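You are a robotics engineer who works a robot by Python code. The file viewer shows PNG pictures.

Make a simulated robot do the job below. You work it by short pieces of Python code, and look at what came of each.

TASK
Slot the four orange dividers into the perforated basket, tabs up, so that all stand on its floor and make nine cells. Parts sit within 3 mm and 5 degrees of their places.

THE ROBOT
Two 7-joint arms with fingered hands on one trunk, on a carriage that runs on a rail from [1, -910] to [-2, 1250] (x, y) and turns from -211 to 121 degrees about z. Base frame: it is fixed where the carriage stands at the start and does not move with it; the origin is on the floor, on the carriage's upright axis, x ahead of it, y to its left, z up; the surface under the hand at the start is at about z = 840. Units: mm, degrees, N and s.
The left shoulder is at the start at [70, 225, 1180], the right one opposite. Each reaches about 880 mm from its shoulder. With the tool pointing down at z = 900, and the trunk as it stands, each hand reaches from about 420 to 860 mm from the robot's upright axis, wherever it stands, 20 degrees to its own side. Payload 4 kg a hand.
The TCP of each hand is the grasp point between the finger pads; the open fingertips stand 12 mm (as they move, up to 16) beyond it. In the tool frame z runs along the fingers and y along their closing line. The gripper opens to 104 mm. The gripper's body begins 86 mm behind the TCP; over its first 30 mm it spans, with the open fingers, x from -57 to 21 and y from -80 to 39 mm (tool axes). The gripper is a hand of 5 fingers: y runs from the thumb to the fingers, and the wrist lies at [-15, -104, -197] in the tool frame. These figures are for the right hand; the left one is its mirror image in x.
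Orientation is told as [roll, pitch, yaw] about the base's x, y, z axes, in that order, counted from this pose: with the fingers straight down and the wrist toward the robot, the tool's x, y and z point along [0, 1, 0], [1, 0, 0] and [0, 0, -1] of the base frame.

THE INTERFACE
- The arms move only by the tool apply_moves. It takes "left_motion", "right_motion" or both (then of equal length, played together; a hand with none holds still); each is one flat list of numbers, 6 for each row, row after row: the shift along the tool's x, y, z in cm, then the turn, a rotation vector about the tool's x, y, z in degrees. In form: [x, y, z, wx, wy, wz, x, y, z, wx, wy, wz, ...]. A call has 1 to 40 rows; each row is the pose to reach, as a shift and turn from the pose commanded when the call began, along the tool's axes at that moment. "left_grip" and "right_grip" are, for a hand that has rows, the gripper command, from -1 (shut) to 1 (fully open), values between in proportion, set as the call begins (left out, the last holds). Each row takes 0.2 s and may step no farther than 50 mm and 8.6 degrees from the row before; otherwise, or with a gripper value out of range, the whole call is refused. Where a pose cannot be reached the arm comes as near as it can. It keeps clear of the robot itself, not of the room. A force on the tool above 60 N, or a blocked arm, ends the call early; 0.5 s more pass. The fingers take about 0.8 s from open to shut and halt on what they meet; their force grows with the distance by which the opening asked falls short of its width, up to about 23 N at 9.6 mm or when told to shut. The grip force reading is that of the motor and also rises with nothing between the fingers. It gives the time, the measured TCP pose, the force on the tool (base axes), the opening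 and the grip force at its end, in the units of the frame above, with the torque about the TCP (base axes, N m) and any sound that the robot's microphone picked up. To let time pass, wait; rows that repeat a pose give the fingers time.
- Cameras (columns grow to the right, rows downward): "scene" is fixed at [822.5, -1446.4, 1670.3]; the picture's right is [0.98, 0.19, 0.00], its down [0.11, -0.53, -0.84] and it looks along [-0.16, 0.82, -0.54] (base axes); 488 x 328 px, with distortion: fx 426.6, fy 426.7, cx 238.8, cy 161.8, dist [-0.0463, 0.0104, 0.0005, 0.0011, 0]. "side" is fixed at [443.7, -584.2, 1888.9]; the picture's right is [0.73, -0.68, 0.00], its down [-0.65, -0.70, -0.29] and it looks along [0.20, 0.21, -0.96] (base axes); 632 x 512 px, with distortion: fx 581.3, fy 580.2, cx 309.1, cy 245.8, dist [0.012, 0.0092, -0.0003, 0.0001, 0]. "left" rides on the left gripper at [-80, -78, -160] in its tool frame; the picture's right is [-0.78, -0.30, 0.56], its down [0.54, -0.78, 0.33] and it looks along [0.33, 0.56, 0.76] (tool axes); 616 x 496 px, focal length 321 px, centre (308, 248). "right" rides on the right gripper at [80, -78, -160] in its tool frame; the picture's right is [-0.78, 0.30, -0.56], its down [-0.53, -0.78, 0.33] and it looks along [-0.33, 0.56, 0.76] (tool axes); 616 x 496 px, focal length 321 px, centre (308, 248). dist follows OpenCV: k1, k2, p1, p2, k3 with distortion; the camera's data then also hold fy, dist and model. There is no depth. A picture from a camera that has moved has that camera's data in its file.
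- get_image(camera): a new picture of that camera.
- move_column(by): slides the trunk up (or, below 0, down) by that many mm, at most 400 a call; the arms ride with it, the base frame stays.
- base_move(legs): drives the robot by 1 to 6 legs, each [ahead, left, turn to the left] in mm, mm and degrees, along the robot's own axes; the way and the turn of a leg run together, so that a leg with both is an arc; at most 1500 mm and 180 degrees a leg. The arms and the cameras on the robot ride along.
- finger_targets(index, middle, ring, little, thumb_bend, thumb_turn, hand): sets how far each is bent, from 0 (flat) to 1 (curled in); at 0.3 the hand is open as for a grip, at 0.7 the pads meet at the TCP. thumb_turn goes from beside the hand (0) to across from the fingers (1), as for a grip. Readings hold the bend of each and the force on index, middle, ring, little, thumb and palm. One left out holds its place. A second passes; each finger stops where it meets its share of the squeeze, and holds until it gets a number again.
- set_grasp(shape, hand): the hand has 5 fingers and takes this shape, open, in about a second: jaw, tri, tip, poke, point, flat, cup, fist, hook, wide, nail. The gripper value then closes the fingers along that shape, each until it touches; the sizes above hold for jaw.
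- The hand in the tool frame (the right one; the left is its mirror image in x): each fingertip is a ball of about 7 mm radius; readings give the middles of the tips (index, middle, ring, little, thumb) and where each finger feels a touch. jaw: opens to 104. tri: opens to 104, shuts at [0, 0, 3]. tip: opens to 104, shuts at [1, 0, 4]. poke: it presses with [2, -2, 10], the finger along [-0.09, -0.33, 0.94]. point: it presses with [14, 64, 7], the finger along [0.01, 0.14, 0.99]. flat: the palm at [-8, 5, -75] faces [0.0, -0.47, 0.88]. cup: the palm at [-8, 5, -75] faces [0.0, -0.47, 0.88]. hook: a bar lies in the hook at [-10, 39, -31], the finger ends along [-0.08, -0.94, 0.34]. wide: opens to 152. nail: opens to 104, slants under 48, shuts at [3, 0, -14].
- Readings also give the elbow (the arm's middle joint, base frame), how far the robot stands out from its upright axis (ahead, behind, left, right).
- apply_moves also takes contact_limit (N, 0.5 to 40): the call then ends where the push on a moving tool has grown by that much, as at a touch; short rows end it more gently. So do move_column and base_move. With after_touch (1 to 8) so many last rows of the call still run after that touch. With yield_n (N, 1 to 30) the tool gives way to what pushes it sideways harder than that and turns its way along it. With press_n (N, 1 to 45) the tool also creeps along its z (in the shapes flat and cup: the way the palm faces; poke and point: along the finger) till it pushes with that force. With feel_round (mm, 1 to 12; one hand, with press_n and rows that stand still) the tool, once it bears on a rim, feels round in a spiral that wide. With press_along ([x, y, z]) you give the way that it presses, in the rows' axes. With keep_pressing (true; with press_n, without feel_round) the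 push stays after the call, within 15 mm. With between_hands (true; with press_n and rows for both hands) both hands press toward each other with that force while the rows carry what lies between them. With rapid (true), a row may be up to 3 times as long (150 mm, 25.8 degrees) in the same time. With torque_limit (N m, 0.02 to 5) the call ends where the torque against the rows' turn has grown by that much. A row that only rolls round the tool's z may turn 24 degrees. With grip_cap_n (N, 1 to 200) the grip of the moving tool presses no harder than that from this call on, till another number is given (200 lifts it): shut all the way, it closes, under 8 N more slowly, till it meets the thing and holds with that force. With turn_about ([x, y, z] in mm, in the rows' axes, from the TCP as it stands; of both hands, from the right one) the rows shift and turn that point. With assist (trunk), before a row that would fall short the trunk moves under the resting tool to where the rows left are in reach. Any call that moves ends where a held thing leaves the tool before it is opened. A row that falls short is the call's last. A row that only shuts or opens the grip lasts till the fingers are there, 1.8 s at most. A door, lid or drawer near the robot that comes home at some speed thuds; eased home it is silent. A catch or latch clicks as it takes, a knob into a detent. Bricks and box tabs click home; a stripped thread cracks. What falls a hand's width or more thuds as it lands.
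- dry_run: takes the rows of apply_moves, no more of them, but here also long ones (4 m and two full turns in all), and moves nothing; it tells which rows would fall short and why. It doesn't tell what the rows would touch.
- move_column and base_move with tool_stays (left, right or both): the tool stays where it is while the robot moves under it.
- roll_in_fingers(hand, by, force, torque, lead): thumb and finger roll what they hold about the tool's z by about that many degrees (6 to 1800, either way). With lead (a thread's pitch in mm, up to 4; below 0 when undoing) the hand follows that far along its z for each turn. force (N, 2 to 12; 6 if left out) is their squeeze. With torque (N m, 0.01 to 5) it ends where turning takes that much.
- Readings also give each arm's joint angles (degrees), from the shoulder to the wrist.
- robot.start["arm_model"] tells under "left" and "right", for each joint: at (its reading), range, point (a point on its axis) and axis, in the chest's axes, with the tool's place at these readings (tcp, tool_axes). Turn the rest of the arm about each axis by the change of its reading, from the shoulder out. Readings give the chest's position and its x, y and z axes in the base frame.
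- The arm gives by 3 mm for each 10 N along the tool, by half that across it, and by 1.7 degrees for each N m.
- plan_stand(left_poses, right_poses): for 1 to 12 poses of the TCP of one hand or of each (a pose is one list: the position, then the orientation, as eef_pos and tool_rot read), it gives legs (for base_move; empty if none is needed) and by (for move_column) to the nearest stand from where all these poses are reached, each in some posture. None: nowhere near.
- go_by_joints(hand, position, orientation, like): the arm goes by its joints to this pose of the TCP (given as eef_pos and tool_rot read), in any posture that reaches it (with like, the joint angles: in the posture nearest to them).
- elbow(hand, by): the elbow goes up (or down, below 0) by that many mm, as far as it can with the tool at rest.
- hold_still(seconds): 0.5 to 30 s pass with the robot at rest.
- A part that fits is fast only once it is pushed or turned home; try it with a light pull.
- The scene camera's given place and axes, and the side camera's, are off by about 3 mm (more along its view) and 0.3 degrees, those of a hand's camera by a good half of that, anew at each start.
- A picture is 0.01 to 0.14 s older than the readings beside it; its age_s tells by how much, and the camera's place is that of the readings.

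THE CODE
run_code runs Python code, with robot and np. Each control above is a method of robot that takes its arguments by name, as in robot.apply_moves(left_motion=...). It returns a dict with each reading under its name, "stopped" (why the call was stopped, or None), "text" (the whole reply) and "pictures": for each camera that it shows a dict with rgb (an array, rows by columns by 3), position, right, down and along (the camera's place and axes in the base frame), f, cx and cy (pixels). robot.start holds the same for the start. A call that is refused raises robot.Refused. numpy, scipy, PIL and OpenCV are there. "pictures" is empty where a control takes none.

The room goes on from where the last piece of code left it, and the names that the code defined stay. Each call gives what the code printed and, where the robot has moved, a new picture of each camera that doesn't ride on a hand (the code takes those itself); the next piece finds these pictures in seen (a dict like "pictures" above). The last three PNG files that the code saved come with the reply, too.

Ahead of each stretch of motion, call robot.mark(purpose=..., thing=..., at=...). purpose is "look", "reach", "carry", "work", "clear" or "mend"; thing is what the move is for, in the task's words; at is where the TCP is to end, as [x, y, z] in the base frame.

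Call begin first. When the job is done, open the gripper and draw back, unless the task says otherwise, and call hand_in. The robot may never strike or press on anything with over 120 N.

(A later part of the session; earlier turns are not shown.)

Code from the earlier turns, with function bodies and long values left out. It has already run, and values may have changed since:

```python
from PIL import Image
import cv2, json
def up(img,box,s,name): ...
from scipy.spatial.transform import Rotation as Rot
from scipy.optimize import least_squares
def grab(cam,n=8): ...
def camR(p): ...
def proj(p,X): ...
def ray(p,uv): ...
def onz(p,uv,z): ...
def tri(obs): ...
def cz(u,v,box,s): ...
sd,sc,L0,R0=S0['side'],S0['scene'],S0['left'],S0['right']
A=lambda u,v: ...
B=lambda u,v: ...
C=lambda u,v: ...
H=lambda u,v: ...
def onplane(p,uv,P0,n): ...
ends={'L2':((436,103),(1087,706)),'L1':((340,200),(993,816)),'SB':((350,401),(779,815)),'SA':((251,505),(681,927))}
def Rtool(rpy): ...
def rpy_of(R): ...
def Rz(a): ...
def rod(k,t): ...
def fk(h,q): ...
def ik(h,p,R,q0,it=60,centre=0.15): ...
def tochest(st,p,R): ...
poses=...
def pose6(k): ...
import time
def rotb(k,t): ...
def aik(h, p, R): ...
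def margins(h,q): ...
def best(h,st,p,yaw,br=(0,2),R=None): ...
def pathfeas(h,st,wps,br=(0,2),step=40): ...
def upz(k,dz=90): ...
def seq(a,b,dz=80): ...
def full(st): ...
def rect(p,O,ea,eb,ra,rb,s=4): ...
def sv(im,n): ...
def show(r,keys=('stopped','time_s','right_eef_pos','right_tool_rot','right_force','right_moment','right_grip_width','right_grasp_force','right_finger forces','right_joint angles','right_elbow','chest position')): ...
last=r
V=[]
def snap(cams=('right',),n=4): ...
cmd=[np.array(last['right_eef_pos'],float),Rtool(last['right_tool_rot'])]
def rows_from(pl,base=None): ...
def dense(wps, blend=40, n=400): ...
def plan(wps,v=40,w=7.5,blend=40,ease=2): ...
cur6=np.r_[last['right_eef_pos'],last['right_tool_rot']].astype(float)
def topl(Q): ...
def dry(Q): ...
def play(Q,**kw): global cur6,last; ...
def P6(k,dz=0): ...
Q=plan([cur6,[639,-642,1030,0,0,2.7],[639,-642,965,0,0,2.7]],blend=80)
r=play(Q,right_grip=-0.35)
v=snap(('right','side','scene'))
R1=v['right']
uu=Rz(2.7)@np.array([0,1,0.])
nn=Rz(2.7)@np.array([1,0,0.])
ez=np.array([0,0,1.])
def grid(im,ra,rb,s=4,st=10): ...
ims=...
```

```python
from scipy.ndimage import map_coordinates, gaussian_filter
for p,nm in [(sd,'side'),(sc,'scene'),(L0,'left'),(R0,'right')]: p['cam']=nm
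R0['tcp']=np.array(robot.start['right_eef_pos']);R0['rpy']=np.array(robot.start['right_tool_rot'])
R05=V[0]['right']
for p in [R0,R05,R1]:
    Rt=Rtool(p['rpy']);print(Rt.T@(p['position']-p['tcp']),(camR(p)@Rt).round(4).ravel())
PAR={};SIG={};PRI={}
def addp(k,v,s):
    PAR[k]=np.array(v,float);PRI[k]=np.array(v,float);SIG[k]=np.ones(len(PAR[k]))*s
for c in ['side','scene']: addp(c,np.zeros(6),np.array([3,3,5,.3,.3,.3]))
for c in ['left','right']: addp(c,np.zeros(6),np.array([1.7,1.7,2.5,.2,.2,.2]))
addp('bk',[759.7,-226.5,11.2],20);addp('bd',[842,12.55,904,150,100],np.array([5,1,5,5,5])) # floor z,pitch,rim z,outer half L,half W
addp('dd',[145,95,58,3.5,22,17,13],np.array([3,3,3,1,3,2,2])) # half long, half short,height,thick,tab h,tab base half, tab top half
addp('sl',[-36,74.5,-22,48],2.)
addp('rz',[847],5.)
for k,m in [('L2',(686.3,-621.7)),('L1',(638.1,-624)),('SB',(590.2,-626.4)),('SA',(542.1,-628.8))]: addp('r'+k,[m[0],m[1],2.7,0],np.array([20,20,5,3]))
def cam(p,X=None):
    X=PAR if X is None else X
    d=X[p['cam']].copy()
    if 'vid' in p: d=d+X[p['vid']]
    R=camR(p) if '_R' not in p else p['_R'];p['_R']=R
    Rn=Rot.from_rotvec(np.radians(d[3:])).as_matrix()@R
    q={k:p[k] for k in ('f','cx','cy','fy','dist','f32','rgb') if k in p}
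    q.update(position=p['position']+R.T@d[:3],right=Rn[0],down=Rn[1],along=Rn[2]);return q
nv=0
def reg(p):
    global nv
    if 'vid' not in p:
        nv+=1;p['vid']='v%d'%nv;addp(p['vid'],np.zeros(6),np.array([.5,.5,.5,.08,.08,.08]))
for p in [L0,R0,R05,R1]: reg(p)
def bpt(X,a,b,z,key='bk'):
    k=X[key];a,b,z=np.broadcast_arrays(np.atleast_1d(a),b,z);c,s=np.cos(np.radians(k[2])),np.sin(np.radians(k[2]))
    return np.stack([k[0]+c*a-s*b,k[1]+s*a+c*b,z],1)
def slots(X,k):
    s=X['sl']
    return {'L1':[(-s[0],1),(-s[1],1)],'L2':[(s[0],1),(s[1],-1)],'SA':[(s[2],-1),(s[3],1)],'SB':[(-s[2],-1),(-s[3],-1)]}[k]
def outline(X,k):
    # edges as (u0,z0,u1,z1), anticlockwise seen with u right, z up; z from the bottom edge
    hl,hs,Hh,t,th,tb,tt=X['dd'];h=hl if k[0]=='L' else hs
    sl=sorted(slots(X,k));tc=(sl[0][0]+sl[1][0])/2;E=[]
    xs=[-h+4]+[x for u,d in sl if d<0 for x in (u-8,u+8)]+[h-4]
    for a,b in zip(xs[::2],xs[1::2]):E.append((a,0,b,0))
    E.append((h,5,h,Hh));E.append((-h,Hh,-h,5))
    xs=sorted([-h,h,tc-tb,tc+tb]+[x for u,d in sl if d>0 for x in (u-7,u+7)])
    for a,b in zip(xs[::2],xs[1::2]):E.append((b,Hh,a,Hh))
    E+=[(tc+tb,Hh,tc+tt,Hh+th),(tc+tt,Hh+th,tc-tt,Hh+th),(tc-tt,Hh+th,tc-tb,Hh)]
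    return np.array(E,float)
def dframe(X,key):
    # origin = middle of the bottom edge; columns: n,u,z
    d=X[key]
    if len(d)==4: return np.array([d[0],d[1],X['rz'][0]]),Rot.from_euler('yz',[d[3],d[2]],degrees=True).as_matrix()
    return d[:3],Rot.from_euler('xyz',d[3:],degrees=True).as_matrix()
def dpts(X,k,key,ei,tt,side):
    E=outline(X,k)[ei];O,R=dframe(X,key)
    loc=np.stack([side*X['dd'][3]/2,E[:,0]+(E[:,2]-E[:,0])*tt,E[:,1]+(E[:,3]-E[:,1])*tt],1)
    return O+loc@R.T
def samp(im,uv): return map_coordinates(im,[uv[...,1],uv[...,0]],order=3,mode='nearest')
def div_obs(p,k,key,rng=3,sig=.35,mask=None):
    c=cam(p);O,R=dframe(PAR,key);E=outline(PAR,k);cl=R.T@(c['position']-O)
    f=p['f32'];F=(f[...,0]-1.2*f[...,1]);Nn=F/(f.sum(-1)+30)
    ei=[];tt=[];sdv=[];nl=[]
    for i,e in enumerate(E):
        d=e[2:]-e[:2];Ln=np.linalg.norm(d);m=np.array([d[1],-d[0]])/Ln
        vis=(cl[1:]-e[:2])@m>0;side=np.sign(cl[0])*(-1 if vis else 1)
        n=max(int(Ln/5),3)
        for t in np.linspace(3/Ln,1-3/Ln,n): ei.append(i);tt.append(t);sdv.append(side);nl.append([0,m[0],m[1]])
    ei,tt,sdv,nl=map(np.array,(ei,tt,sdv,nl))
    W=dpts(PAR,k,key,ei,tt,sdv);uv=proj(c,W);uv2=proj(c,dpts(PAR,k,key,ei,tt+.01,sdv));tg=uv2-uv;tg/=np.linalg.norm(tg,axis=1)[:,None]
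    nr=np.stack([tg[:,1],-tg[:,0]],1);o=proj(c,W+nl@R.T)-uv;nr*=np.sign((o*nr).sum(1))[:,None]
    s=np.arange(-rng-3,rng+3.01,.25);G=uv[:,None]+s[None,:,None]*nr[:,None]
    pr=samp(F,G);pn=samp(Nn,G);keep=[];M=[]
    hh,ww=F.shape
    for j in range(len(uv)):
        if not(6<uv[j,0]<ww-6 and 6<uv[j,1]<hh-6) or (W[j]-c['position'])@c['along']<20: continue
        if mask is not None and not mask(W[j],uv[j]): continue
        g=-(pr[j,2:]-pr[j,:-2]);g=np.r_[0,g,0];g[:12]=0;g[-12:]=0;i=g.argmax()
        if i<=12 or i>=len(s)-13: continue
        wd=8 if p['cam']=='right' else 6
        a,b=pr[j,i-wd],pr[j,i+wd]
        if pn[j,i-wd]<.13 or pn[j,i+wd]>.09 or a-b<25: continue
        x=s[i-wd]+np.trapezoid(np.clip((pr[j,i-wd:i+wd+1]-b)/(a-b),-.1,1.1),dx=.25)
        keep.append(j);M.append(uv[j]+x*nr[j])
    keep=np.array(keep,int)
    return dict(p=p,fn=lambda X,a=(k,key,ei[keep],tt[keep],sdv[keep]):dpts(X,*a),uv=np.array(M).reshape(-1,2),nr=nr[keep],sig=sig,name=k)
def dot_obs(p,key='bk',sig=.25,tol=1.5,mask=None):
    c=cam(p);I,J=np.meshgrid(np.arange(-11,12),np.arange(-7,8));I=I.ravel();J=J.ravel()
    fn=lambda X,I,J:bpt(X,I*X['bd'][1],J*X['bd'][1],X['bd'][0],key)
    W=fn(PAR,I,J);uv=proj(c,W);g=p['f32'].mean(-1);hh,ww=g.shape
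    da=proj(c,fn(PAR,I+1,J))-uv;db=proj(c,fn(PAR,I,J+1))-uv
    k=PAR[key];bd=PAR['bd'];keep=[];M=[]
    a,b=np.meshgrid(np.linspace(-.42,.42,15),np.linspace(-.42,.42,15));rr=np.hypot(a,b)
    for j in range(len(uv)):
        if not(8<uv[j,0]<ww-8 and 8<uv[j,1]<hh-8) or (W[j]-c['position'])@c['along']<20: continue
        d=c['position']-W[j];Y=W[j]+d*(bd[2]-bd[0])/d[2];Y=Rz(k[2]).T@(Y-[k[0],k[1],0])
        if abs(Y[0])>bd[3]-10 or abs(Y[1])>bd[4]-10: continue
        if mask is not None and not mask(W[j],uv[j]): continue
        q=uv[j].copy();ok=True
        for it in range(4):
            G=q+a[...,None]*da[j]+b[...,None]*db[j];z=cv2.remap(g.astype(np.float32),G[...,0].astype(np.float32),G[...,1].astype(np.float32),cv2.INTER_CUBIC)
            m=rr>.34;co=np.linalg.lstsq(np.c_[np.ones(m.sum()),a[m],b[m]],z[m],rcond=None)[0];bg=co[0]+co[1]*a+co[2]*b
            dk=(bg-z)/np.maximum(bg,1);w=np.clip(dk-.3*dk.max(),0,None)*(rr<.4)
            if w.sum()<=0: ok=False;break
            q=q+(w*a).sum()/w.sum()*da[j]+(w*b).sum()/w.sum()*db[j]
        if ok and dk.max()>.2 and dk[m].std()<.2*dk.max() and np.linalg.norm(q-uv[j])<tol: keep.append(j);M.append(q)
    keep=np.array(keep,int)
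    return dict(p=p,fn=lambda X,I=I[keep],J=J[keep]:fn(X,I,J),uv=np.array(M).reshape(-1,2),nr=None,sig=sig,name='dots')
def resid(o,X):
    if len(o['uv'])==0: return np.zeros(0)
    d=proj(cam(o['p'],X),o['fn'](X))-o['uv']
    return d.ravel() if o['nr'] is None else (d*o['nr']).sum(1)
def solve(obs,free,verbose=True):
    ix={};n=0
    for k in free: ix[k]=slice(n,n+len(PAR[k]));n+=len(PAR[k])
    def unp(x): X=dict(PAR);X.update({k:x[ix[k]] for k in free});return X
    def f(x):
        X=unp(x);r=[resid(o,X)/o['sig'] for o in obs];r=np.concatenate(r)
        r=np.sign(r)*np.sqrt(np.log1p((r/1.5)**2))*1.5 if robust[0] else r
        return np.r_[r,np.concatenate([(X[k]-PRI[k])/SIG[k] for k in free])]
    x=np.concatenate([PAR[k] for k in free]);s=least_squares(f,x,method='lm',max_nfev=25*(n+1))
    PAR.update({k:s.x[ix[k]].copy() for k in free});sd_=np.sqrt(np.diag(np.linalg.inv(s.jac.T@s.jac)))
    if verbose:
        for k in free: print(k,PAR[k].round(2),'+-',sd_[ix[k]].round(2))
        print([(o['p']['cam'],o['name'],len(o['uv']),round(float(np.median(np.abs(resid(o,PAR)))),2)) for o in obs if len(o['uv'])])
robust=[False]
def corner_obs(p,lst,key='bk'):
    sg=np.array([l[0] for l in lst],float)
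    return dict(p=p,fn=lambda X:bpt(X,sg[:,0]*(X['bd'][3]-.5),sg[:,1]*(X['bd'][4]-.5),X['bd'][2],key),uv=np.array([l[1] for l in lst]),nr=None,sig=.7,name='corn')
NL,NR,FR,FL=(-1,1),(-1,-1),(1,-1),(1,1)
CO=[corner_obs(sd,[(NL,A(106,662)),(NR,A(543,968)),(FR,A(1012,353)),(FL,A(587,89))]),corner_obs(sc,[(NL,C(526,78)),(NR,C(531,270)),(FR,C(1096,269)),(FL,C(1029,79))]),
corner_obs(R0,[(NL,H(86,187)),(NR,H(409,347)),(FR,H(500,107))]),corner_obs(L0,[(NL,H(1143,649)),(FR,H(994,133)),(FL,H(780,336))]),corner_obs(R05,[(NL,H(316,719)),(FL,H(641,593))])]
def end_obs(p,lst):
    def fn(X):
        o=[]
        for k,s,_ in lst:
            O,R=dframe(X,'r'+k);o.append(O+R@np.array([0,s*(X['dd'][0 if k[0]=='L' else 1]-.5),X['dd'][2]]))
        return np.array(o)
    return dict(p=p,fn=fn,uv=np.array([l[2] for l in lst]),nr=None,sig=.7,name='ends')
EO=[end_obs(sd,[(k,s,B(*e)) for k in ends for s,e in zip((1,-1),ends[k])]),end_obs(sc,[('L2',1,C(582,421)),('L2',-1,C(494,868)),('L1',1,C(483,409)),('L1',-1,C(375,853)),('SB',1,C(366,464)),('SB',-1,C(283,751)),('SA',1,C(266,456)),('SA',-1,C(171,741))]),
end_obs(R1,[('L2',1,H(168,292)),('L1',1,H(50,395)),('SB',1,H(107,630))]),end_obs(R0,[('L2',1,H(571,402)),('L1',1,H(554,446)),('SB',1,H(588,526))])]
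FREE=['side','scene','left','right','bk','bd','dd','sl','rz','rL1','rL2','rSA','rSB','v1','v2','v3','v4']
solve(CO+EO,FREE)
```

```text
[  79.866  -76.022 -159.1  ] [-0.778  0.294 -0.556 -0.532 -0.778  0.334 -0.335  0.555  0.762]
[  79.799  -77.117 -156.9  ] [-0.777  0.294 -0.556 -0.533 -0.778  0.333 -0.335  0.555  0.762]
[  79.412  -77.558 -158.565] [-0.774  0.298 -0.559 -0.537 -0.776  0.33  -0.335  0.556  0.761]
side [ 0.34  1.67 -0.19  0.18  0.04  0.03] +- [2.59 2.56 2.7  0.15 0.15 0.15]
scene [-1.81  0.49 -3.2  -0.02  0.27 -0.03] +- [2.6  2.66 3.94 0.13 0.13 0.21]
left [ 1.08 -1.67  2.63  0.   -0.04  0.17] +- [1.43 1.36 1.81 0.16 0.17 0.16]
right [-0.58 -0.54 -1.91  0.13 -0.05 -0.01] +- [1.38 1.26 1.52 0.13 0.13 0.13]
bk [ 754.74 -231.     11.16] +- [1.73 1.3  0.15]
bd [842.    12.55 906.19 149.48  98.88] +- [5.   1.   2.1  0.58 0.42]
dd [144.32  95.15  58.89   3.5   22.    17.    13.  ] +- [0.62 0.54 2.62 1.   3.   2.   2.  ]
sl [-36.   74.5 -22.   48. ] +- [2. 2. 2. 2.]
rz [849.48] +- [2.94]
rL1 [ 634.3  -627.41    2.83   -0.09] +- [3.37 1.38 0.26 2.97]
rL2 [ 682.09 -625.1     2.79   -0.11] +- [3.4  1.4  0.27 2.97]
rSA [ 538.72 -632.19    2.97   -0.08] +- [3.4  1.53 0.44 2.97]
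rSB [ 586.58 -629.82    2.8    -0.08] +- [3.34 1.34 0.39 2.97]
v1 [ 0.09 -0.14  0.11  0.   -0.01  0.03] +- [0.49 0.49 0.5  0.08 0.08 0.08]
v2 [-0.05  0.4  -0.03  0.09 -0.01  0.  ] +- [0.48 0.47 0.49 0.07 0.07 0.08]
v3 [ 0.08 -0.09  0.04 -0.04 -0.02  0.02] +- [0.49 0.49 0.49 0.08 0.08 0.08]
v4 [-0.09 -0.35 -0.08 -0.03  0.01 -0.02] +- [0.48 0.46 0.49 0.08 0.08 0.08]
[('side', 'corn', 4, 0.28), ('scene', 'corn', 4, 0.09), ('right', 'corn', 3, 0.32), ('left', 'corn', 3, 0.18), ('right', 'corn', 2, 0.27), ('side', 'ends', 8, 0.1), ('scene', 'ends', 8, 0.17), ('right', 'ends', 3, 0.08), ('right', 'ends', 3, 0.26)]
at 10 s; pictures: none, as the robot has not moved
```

```python
SC1=V[1]['scene'];SD1=V[1]['side']
def draw(p,obs,box,s,name,lines=()):
    x0,y0,x1,y1=box;im=cv2.resize(p['rgb'][y0:y1,x0:x1],None,fx=s,fy=s,interpolation=cv2.INTER_CUBIC)
    T=lambda q:(int(((q[0]-x0+.5)*s-.5)*16),int(((q[1]-y0+.5)*s-.5)*16))
    for o in obs:
        if o['p'] is p:
            for q in o['uv']: cv2.circle(im,T(q),24,(0,255,0),-1,cv2.LINE_AA,4)
    c=cam(p)
    for ln,col in lines:
        ln=np.array(ln,float);ok=((ln-c['position'])@c['along'])>10
        uv=proj(c,ln)
        for i in range(len(uv)-1):
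            if ok[i] and ok[i+1]: cv2.line(im,T(uv[i]),T(uv[i+1]),col,1,cv2.LINE_AA,4)
    if name: Image.fromarray(im).save(name)
    return im
def dlines(k,key,col=(0,255,255)):
    O,R=dframe(PAR,key);out=[]
    for e in outline(PAR,k):
        for s in (-1,1): out.append((O+np.array([[s*PAR['dd'][3]/2,e[0],e[1]],[s*PAR['dd'][3]/2,e[2],e[3]]])@R.T,col))
    return out
def blines(key='bk',col=(255,0,255)):
    bd=PAR['bd'];z=bd[2];out=[]
    for d in (0,2.5): out.append((bpt(PAR,np.array([-1,1,1,-1,-1])*(bd[3]-d),np.array([-1,-1,1,1,-1])*(bd[4]-d),z,key),col))
    for a in PAR['sl'][:2]:
        for s in(-1,1):
            for g in(-5,5): out.append((bpt(PAR,[a+g]*2,[s*(bd[4]-2.5),s*(bd[4]-13)],z-2,key),col))
    for a in PAR['sl'][2:]:
        for s in(-1,1):
            for g in(-5,5): out.append((bpt(PAR,[s*(bd[3]-2.5),s*(bd[3]-13)],[a+g]*2,z-2,key),col))
    return out
KS=['L1','L2','SA','SB']
t0=time.time()
for it,tol in enumerate((3,1.2)):
    DO=[dot_obs(p,tol=tol) for p in (sd,L0,R0,R05)]
    GO=[div_obs(p,k,'r'+k,rng=3 if it==0 else 2) for p in (sd,sc,R0,R1) for k in KS]
    robust[0]=True
    solve(CO+EO+DO+GO,FREE,verbose=it==1)
print(time.time()-t0)
ls=sum([dlines(k,'r'+k) for k in KS],[])
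draw(R1,GO,(0,130,400,496),3,'a.png',ls);draw(sd,GO,(320,270,510,455),6,'b.png');draw(L0,DO,(380,50,616,350),4,'c.png',blines())
```

```text
side [ 2.85  2.71  2.66  0.1   0.2  -0.02] +- [1.37 1.38 1.56 0.06 0.07 0.08]
scene [-5.12 -4.36 -6.49  0.16  0.1   0.39] +- [2.14 2.42 2.64 0.12 0.09 0.14]
left [ 0.42 -0.89  4.72  0.13 -0.15  0.04] +- [1.06 1.02 1.27 0.09 0.09 0.1 ]
right [-0.75 -0.39 -1.17  0.1   0.12 -0.08] +- [0.94 0.82 1.19 0.07 0.06 0.07]
bk [ 755.6  -232.11   11.26] +- [1.14 0.95 0.08]
bd [842.85  12.5  906.37 149.23 100.05] +- [1.52 0.02 1.6  0.5  0.46]
dd [144.2   94.8   59.55   3.07  22.05  16.9   12.86] +- [0.26 0.19 0.32 0.08 0.21 0.19 0.18]
sl [-35.3   75.2  -22.07  47.93] +- [1.42 1.42 1.43 1.43]
rz [848.03] +- [1.47]
rL1 [ 634.65 -625.73    2.73    0.07] +- [1.06 0.98 0.09 0.11]
rL2 [ 682.55 -623.37    2.7    -0.05] +- [1.1  1.01 0.09 0.15]
rSA [ 538.56 -630.31    2.71    0.24] +- [0.99 0.93 0.09 0.09]
rSB [ 586.74 -628.09    2.7     0.18] +- [1.02 0.95 0.09 0.1 ]
v1 [ 0.04 -0.08  0.19  0.02 -0.02  0.01] +- [0.49 0.49 0.49 0.07 0.07 0.07]
v2 [-0.31  0.74  0.12  0.06 -0.05  0.05] +- [0.4  0.41 0.39 0.05 0.06 0.05]
v3 [ 0.08 -0.02 -0.06 -0.04 -0.1   0.06] +- [0.46 0.47 0.43 0.06 0.06 0.05]
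v4 [ 0.17 -0.75 -0.1  -0.01  0.17 -0.12] +- [0.39 0.4  0.44 0.06 0.06 0.05]
[('side', 'corn', 4, 0.46), ('scene', 'corn', 4, 0.27), ('right', 'corn', 3, 0.92), ('left', 'corn', 3, 1.34), ('right', 'corn', 2, 0.75), ('side', 'ends', 8, 0.17), ('scene', 'ends', 8, 0.24), ('right', 'ends', 3, 0.47), ('right', 'ends', 3, 0.33), ('side', 'dots', 288, 0.05), ('left', 'dots', 255, 0.05), ('right', 'dots', 265, 0.07), ('right', 'dots', 224, 0.07), ('side', 'L1', 79, 0.04), ('side', 'L2', 80, 0.03), ('side', 'SA', 55, 0.12), ('side', 'SB', 50, 0.1), ('scene', 'L1', 77, 0.1), ('scene', 'L2', 11, 0.41), ('scene', 'SA', 65, 0.13), ('scene', 'SB', 54, 0.13), ('right', 'L1', 47, 0.2), ('right', 'L2', 35, 0.19), ('right', 'SA', 39, 0.18), ('right', 'SB', 42, 0.12), ('right', 'L1', 85, 0.11), ('right', 'L2', 85, 0.08), ('right', 'SA', 38, 0.13), ('right', 'SB', 80, 0.14)]
17.59308648109436
at 10 s; pictures: a.png, b.png, c.png
```

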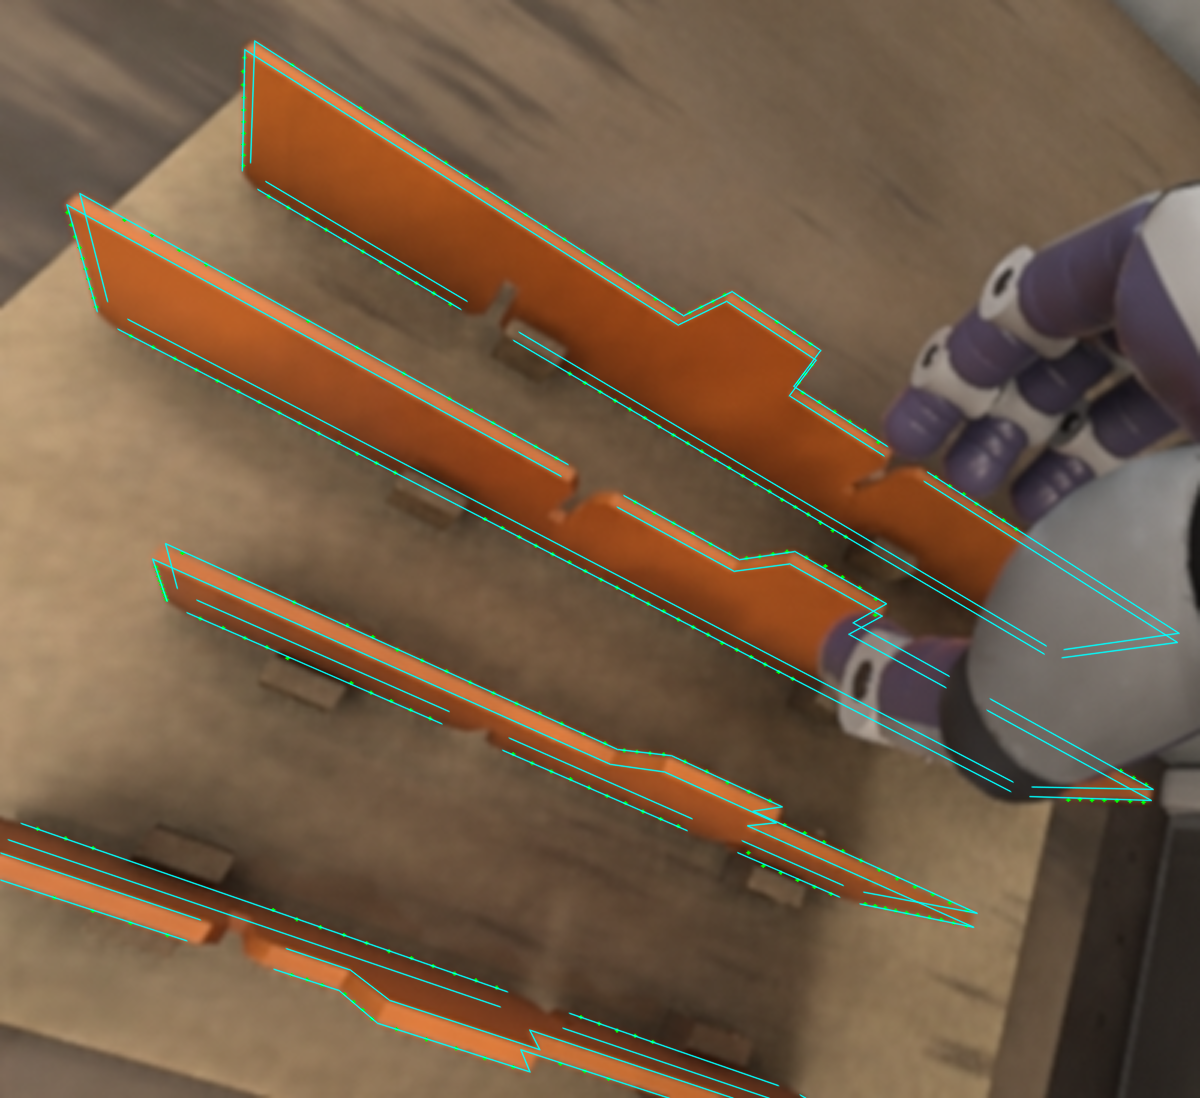

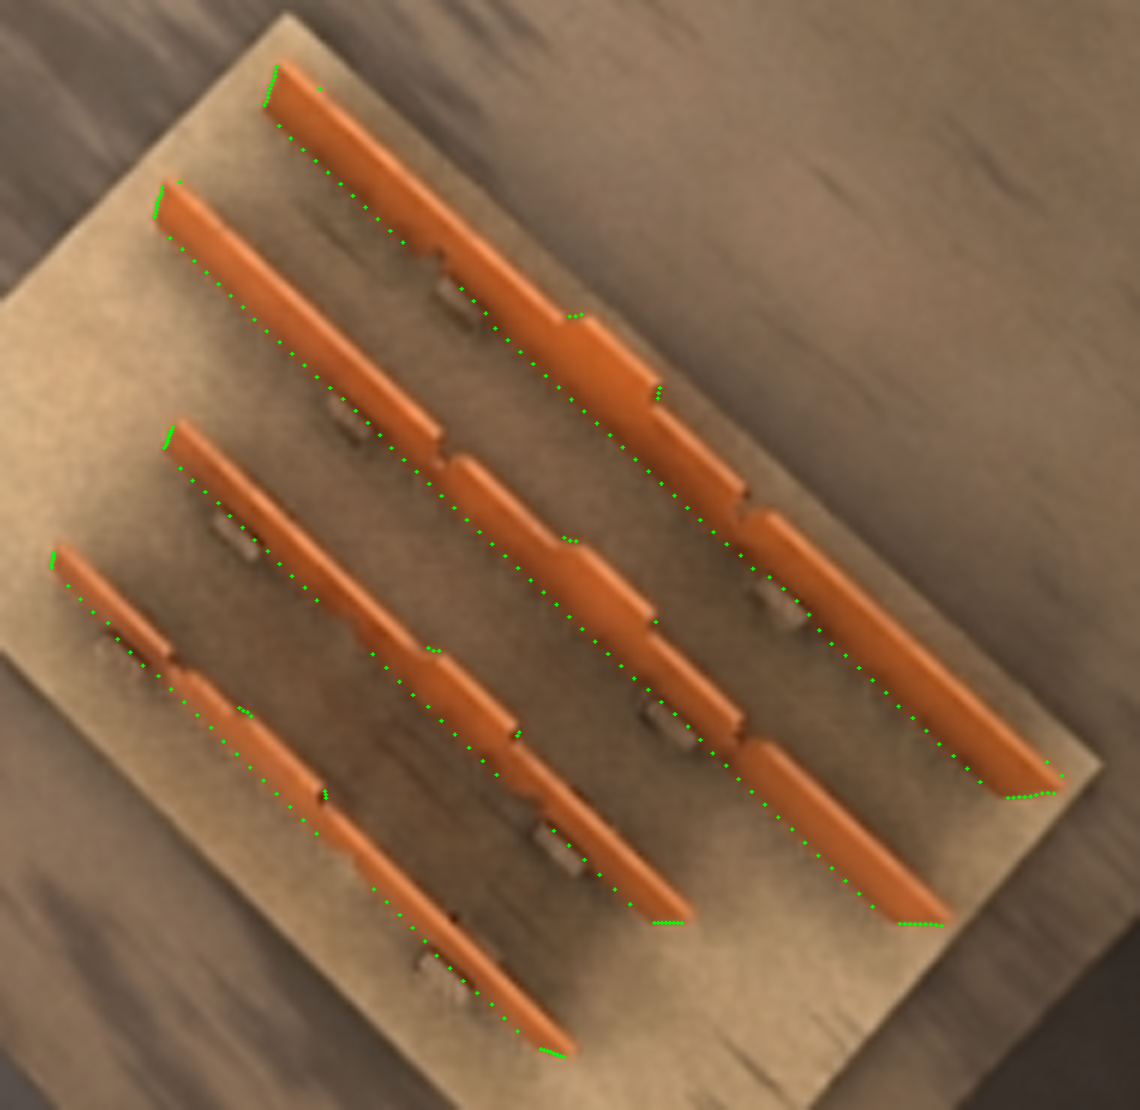

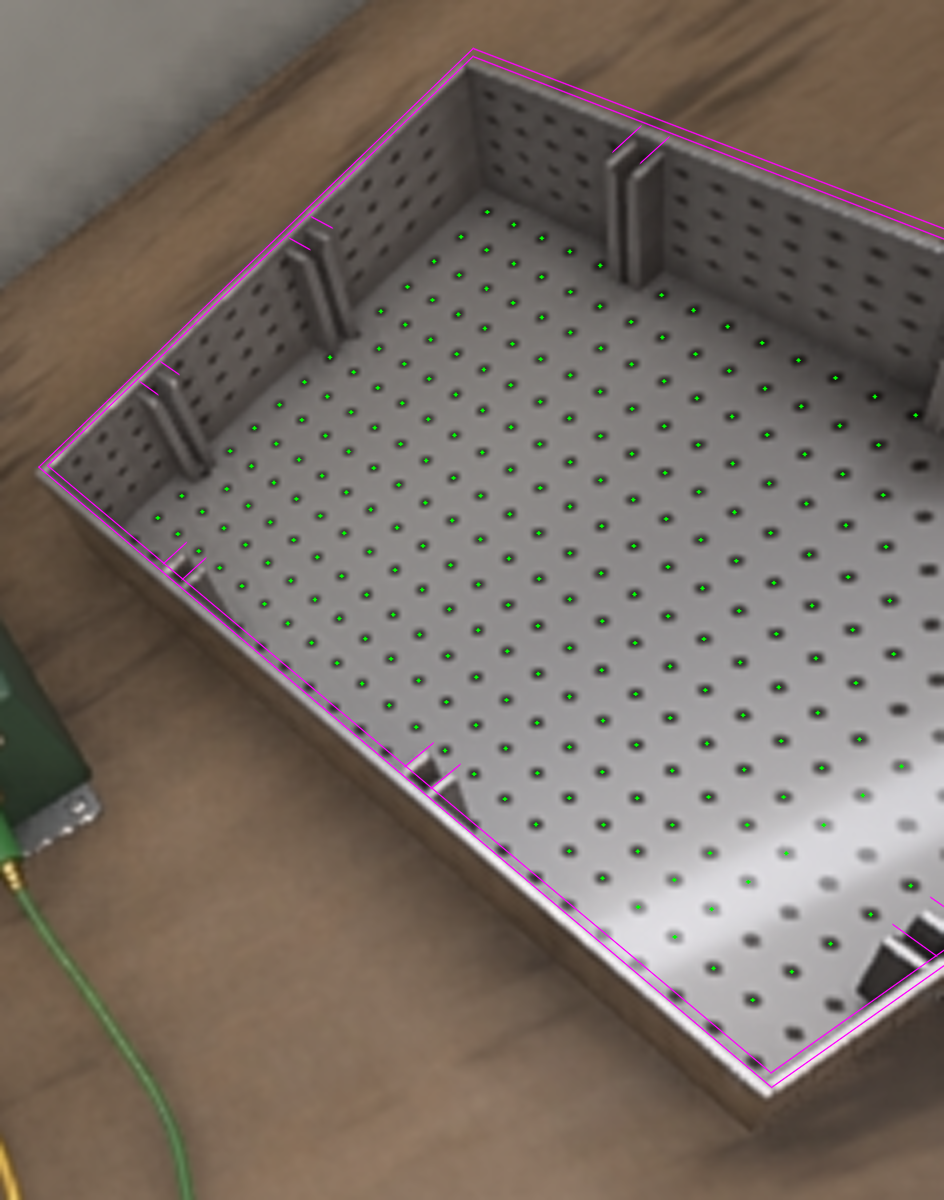

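```python
import inspect
addp('go',[0,0],5.);addp('rb',[5,903,2.4],np.array([1,4,.01])) # rib half spacing, rib top z, wall
def dot_obs(p,key='bk',sig=.25,tol=1.5,mask=None):
    c=cam(p);I,J=np.meshgrid(np.arange(-11,12),np.arange(-7,8));I=I.ravel();J=J.ravel()
    fn=lambda X,I,J:bpt(X,I*X['bd'][1]+X['go'][0],J*X['bd'][1]+X['go'][1],X['bd'][0],key)
    W=fn(PAR,I,J);uv=proj(c,W);g=p['f32'].mean(-1).astype(np.float32);hh,ww=g.shape
    da=proj(c,fn(PAR,I+1,J))-uv;db=proj(c,fn(PAR,I,J+1))-uv
    k=PAR[key];bd=PAR['bd'];keep=[];M=[]
    a,b=np.meshgrid(np.linspace(-.42,.42,15),np.linspace(-.42,.42,15));rr=np.hypot(a,b);m=rr>.34;PI=np.linalg.pinv(np.c_[np.ones(m.sum()),a[m],b[m]])
    for j in range(len(uv)):
        if not(8<uv[j,0]<ww-8 and 8<uv[j,1]<hh-8) or (W[j]-c['position'])@c['along']<20: continue
        d=c['position']-W[j];Y=W[j]+d*(bd[2]-bd[0])/d[2];Y=Rz(k[2]).T@(Y-[k[0],k[1],0])
        if abs(Y[0])>bd[3]-8 or abs(Y[1])>bd[4]-8: continue
        if mask is not None and not mask(W[j],uv[j]): continue
        q=uv[j].copy();ok=True
        for it in range(4):
            G=q+a[...,None]*da[j]+b[...,None]*db[j];z=cv2.remap(g,G[...,0].astype(np.float32),G[...,1].astype(np.float32),cv2.INTER_CUBIC)
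            co=PI@z[m];bg=co[0]+co[1]*a+co[2]*b
            dk=(bg-z)/np.maximum(bg,1);w=np.clip(dk-.3*dk.max(),0,None)*(rr<.4)
            if w.sum()<=0: ok=False;break
            q=q+(w*a).sum()/w.sum()*da[j]+(w*b).sum()/w.sum()*db[j]
        if ok and dk.max()>.2 and dk[m].std()<.2*dk.max() and np.linalg.norm(q-uv[j])<tol: keep.append(j);M.append(q)
    keep=np.array(keep,int)
    return dict(p=p,fn=lambda X,I=I[keep],J=J[keep]:fn(X,I,J),uv=np.array(M).reshape(-1,2),nr=None,sig=sig,name='dots')
def bsegs(X):
    bd=X['bd'];rb=X['rb'];a,b=bd[3]-1.2,bd[4]-1.2;z=bd[2]
    S=[(-a,-b,a,-b,z),(a,-b,a,b,z),(a,b,-a,b,z),(-a,b,-a,-b,z)]
    for x in X['sl'][:2]:
        for s in(-1,1):
            for g in(-1,1):S.append((x+g*rb[0],s*(b-4.5),x+g*rb[0],s*(b-8),rb[1]))
    for y in X['sl'][2:]:
        for s in(-1,1):
            for g in(-1,1):S.append((s*(a-4.5),y+g*rb[0],s*(a-8),y+g*rb[0],rb[1]))
    return np.array(S)
def rim_obs(p,key='bk',rng=2.5,sig=.5,mask=None):
    c=cam(p);si=np.r_[np.repeat(np.arange(4),20),np.repeat(np.arange(4,20),3)];tt=np.r_[np.tile(np.linspace(.04,.96,20),4),np.tile([0,.5,1],16)]
    def fn(X,si,tt):
        S=bsegs(X)[si];return bpt(X,S[:,0]+(S[:,2]-S[:,0])*tt,S[:,1]+(S[:,3]-S[:,1])*tt,S[:,4],key)
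    W=fn(PAR,si,tt);uv=proj(c,W);tg=proj(c,fn(PAR,si,tt+.01))-uv;tg/=np.linalg.norm(tg,axis=1)[:,None];nr=np.stack([tg[:,1],-tg[:,0]],1)
    g=p['f32'].min(-1);hh,ww=g.shape;s=np.arange(-rng-3,rng+3.01,.125);pr=samp(g,uv[:,None]+s[None,:,None]*nr[:,None]);keep=[];M=[]
    for j in range(len(uv)):
        if not(6<uv[j,0]<ww-6 and 6<uv[j,1]<hh-6) or (W[j]-c['position'])@c['along']<20: continue
        if mask is not None and not mask(W[j],uv[j]): continue
        i=24+pr[j,24:-24].argmax()
        if i<=24 or i>=len(s)-25: continue
        lo,hi=pr[j,i-24:i].min(),pr[j,i:i+25].min();pk=pr[j,i]
        if pk-max(lo,hi)<18: continue
        l=i
        while pr[j,l]>(pk+lo)/2:l-=1
        r_=i
        while pr[j,r_]>(pk+hi)/2:r_+=1
        keep.append(j);M.append(uv[j]+nr[j]*(s[l]+s[r_])/2)
    keep=np.array(keep,int)
    return dict(p=p,fn=lambda X,a=(si[keep],tt[keep]):fn(X,*a),uv=np.array(M).reshape(-1,2),nr=nr[keep],sig=sig,name='rim')
def blines(key='bk',col=(255,0,255)):
    return [(bpt(PAR,[s[0],s[2]],[s[1],s[3]],s[4],key),col) for s in bsegs(PAR)]
def div_obs(p,k,key,rng=3,sig=.35,mask=None):
    c=cam(p);O,R=dframe(PAR,key);E=outline(PAR,k);cl=R.T@(c['position']-O)
    f=p['f32'];F=(f[...,0]-1.2*f[...,1]);Nn=F/(f.sum(-1)+30)
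    ei=[];tt=[];sdv=[];nl=[]
    for i,e in enumerate(E):
        d=e[2:]-e[:2];Ln=np.linalg.norm(d);m=np.array([d[1],-d[0]])/Ln
        vis=(cl[1:]-e[:2])@m>0;side=np.sign(cl[0])*(-1 if vis else 1)
        n=max(int(Ln/5),3)
        for t in np.linspace(3/Ln,1-3/Ln,n): ei.append(i);tt.append(t);sdv.append(side);nl.append([0,m[0],m[1]])
    ei,tt,sdv,nl=map(np.array,(ei,tt,sdv,nl))
    W=dpts(PAR,k,key,ei,tt,sdv);uv=proj(c,W);uv2=proj(c,dpts(PAR,k,key,ei,tt+.01,sdv));tg=uv2-uv;tg/=np.linalg.norm(tg,axis=1)[:,None]
    nr=np.stack([tg[:,1],-tg[:,0]],1);o=proj(c,W+nl@R.T)-uv;nr*=np.sign((o*nr).sum(1))[:,None]
    s=np.arange(-rng-3,rng+3.01,.25);G=uv[:,None]+s[None,:,None]*nr[:,None]
    pr=samp(F,G);pn=samp(Nn,G);keep=[];M=[];hh,ww=F.shape
    for j in range(len(uv)):
        if not(6<uv[j,0]<ww-6 and 6<uv[j,1]<hh-6) or (W[j]-c['position'])@c['along']<20: continue
        if mask is not None and not mask(W[j],uv[j]): continue
        g=-(pr[j,2:]-pr[j,:-2]);g=np.r_[0,g,0];g[:12]=0;g[-12:]=0;i=g.argmax()
        if i<=12 or i>=len(s)-13: continue
        wd=9 if p['cam']=='right' else 8
        a,b=pr[j,i-wd],pr[j,i+wd]
        if pn[j,i-wd]<.11 or pn[j,i+wd]>.08 or a-b<25: continue
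        x=s[i-wd]+np.trapezoid(np.clip((pr[j,i-wd:i+wd+1]-b)/(a-b),-.1,1.1),dx=.25)
        keep.append(j);M.append(uv[j]+x*nr[j])
    keep=np.array(keep,int)
    return dict(p=p,fn=lambda X,a=(k,key,ei[keep],tt[keep],sdv[keep]):dpts(X,*a),uv=np.array(M).reshape(-1,2),nr=nr[keep],sig=sig,name=k)
FREE+=['go','rb']
robust[0]=False;solve(CO+EO+DO+GO,FREE,verbose=False);robust[0]=True
for it in range(2):
    DO=[dot_obs(p,tol=1.2) for p in (sd,L0,R0,R05)];RO=[rim_obs(p,rng=2.5-it) for p in (sd,sc,L0,R0,R05)]
    GO=[div_obs(p,k,'r'+k,rng=2,sig=.35 if p is not sc else .6) for p in (sd,sc,R0,R1) for k in KS]
    solve(CO+DO+GO+RO,FREE,verbose=it==1)
draw(sd,GO,(320,270,510,455),6,'b.png');draw(L0,RO,(380,50,616,350),4,'c.png',blines());draw(sd,RO,(190,55,410,275),5,'a.png',blines())
```

```text
side [ 1.06  4.8   2.3  -0.01  0.1  -0.05] +- [1.26 1.21 1.53 0.05 0.06 0.08]
scene [-2.22 -1.13 -4.66  0.08  0.22  0.12] +- [2.11 2.33 2.56 0.1  0.09 0.11]
left [ 0.19 -1.35  3.99  0.12 -0.16  0.01] +- [1.03 0.98 1.21 0.09 0.09 0.09]
right [-0.34 -0.6  -1.94  0.14  0.1  -0.1 ] +- [0.91 0.79 1.13 0.07 0.06 0.07]
bk [ 754.43 -230.08   11.24] +- [1.09 0.93 0.08]
bd [843.69  12.5  905.89 149.61  99.76] +- [1.42 0.02 1.37 0.25 0.17]
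dd [144.15  94.69  59.27   3.26  22.08  16.71  12.78] +- [0.25 0.19 0.3  0.08 0.2  0.19 0.18]
sl [-34.93  74.99 -22.17  48.04] +- [0.15 0.2  0.16 0.15]
rz [849.28] +- [1.37]
rL1 [ 634.33 -625.9     2.67   -0.01] +- [1.03 0.96 0.08 0.1 ]
rL2 [ 682.16 -623.59    2.63   -0.08] +- [1.07 0.99 0.08 0.13]
rSA [ 538.16 -630.33    2.66    0.38] +- [0.96 0.91 0.09 0.07]
rSB [ 586.46 -628.18    2.66    0.07] +- [0.99 0.93 0.09 0.09]
v1 [ 0.02 -0.12  0.16  0.02 -0.02  0.  ] +- [0.49 0.49 0.49 0.07 0.07 0.07]
v2 [-0.34  0.72  0.1   0.05 -0.07  0.06] +- [0.4  0.4  0.39 0.05 0.05 0.05]
v3 [ 0.05 -0.06  0.02 -0.04 -0.1   0.07] +- [0.45 0.47 0.42 0.06 0.06 0.05]
v4 [ 0.27 -0.72 -0.2   0.01  0.18 -0.14] +- [0.39 0.4  0.43 0.06 0.06 0.05]
go [ 0.65 -2.54] +- [0.12 0.07]
rb [  4.88 902.1    2.4 ] +- [0.07 1.37 0.01]
[('side', 'corn', 4, 0.15), ('scene', 'corn', 4, 0.27), ('right', 'corn', 3, 0.47), ('left', 'corn', 3, 0.6), ('right', 'corn', 2, 0.5), ('side', 'dots', 298, 0.05), ('left', 'dots', 260, 0.06), ('right', 'dots', 265, 0.07), ('right', 'dots', 224, 0.07), ('side', 'L1', 129, 0.15), ('side', 'L2', 131, 0.06), ('side', 'SA', 88, 0.14), ('side', 'SB', 87, 0.1), ('scene', 'L1', 90, 0.12), ('scene', 'L2', 13, 0.34), ('scene', 'SA', 71, 0.18), ('scene', 'SB', 52, 0.15), ('right', 'L1', 46, 0.22), ('right', 'L2', 36, 0.2), ('right', 'SA', 39, 0.11), ('right', 'SB', 41, 0.17), ('right', 'L1', 91, 0.11), ('right', 'L2', 90, 0.07), ('right', 'SA', 39, 0.1), ('right', 'SB', 86, 0.17), ('side', 'rim', 116, 0.07), ('scene', 'rim', 88, 0.25), ('left', 'rim', 88, 0.11), ('right', 'rim', 93, 0.07), ('right', 'rim', 83, 0.07)]
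at 10 s; pictures: b.png, c.png, a.png
```

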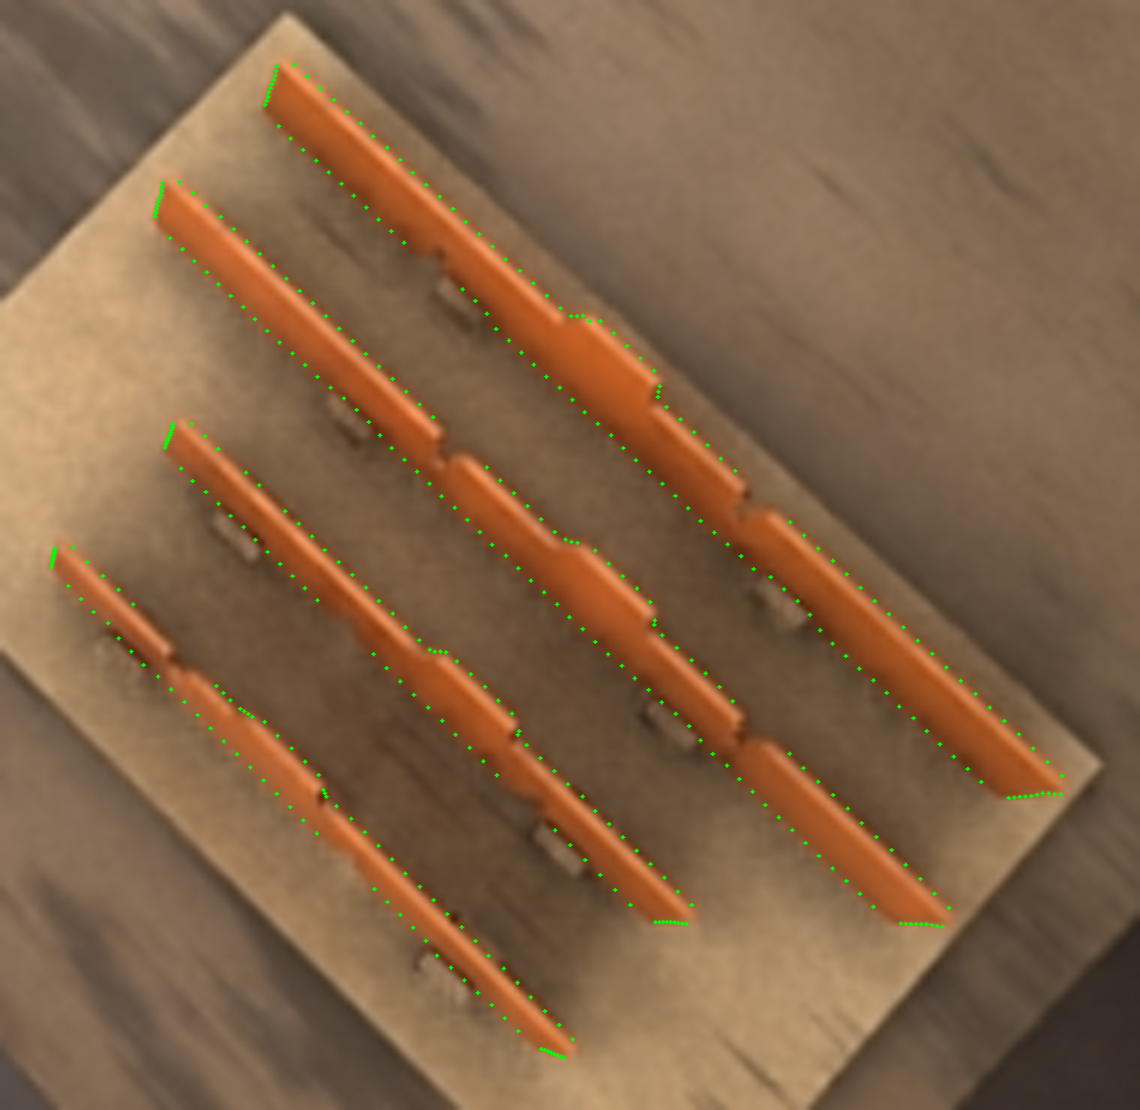

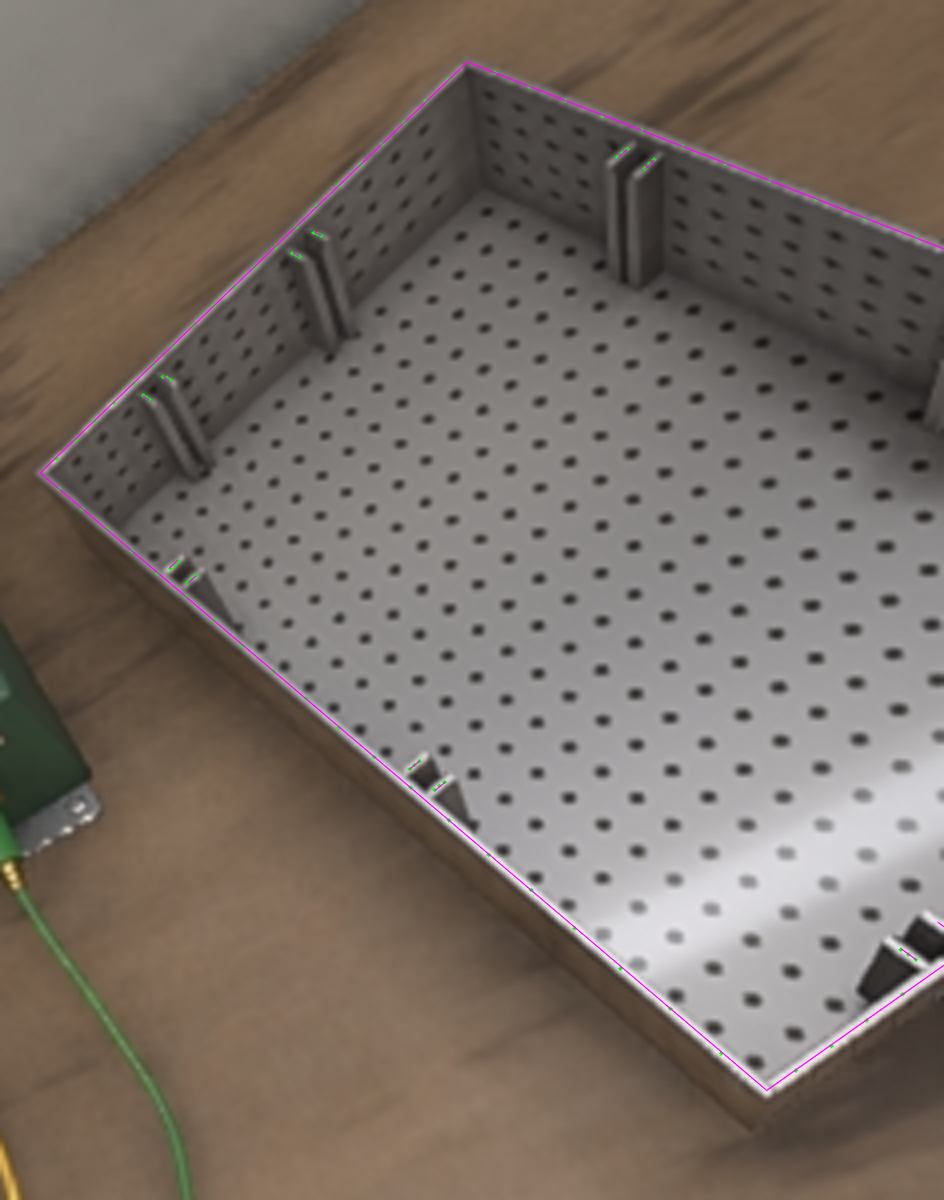

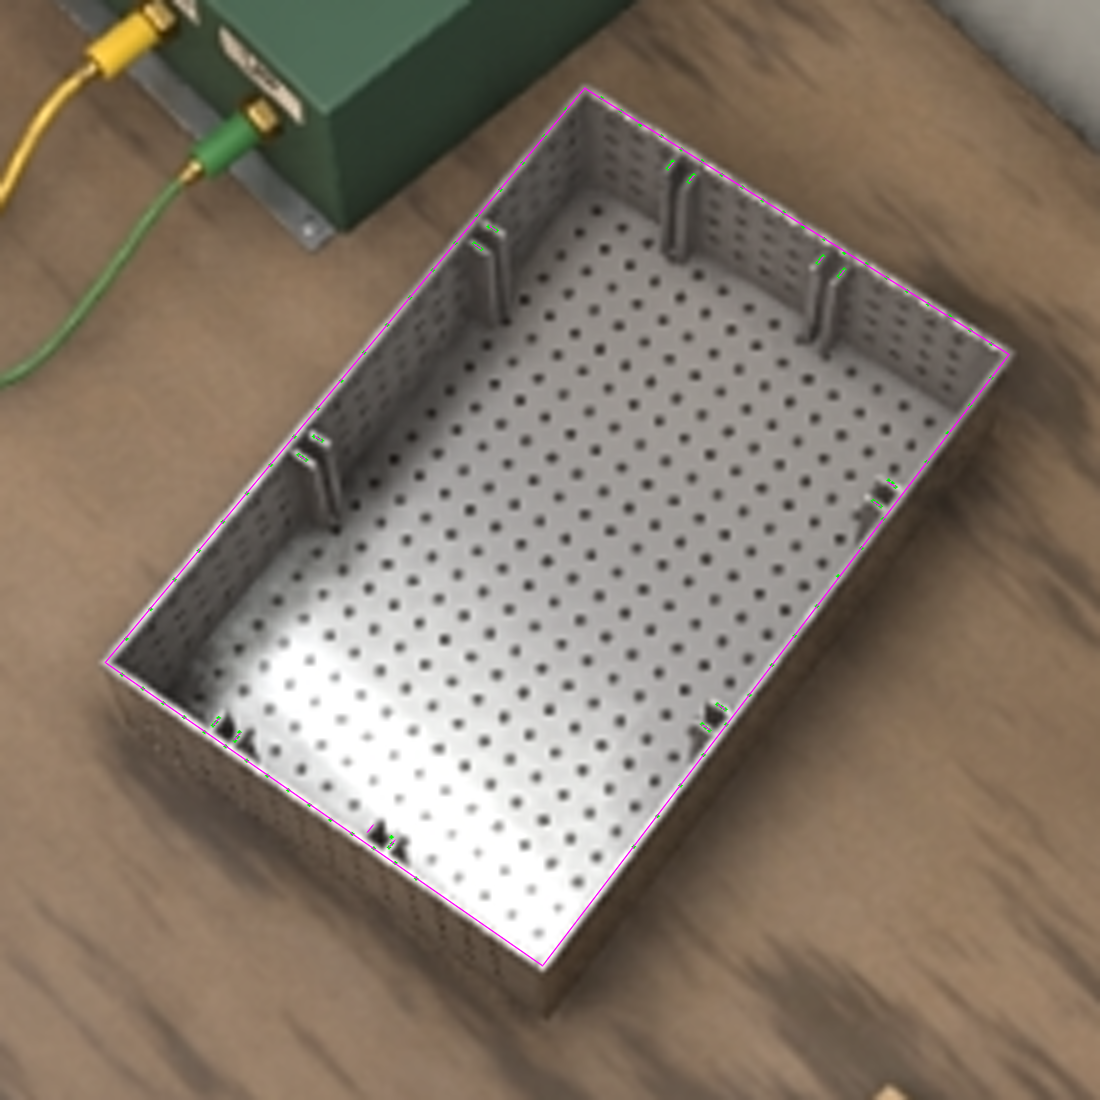

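```python
c=cam(R1);Rt=Rtool(R1['rpy'])
tips=R1['tcp']+np.array(last['right_fingertips'])@Rt.T
im=draw(R1,[],(250,220,400,400),6,None)
for t in tips:
    q=proj(c,t)[0];rad=7*321/((t-c['position'])@c['along'])
    cv2.circle(im,(int((q[0]-250+.5)*6),int((q[1]-220+.5)*6)),int(rad*6),(0,255,0),1)
Image.fromarray(im).save('a.png')
def pickpose(k,yaw_add=0,z=920.):
    O,R=dframe(PAR,'r'+k);tc=np.mean([s[0] for s in slots(PAR,k)]);yaw=PAR['r'+k][2]+yaw_add
    p=O+R@[0,tc,68]+Rtool([0,0,yaw])@[2.5,0,0];return np.r_[p[:2],z,0,0,yaw]
g=pickpose('L1');print(g)
robot.mark(purpose='reach',thing='long orange divider with both slots up',at=g[:3].tolist())
r=play(plan([cur6,g+[0,0,22,0,0,0],g],v=18,blend=15,ease=1))
v=snap(('right',));draw(v['right'],[],(0,130,400,496),3,'b.png',dlines('L1','rL1'))
```

```text
[ 635.13  -643.415  920.       0.       0.       2.667]
{'stopped': None, 'time_s': 11.0, 'eef_pos': [633.1, -642.9, 919.6], 'tool_rot': [-0.1, 0.1, 2.5], 'force': [-0.4, 0.4, -0.1], 'moment': [0.0, 0.0, 0.01], 'grip_width': 35.1, 'grasp_force': 0.1, 'finger forces': [0.0, 0.1, 0.0, 0.0, 0.0, 0.1], 'joint angles': [-37.6, 23.8, 89.8, 89.9, 53.8, -74.1, -22.1], 'elbow': [244.4, -544.1, 1027.7], 'chest position': [-0.4, -231.5, 1271.0]}
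   > right joints allow a turn about the tool's z of: [220.0, -140.0]
at 11 s; pictures: scene, side, a.png, b.png
```

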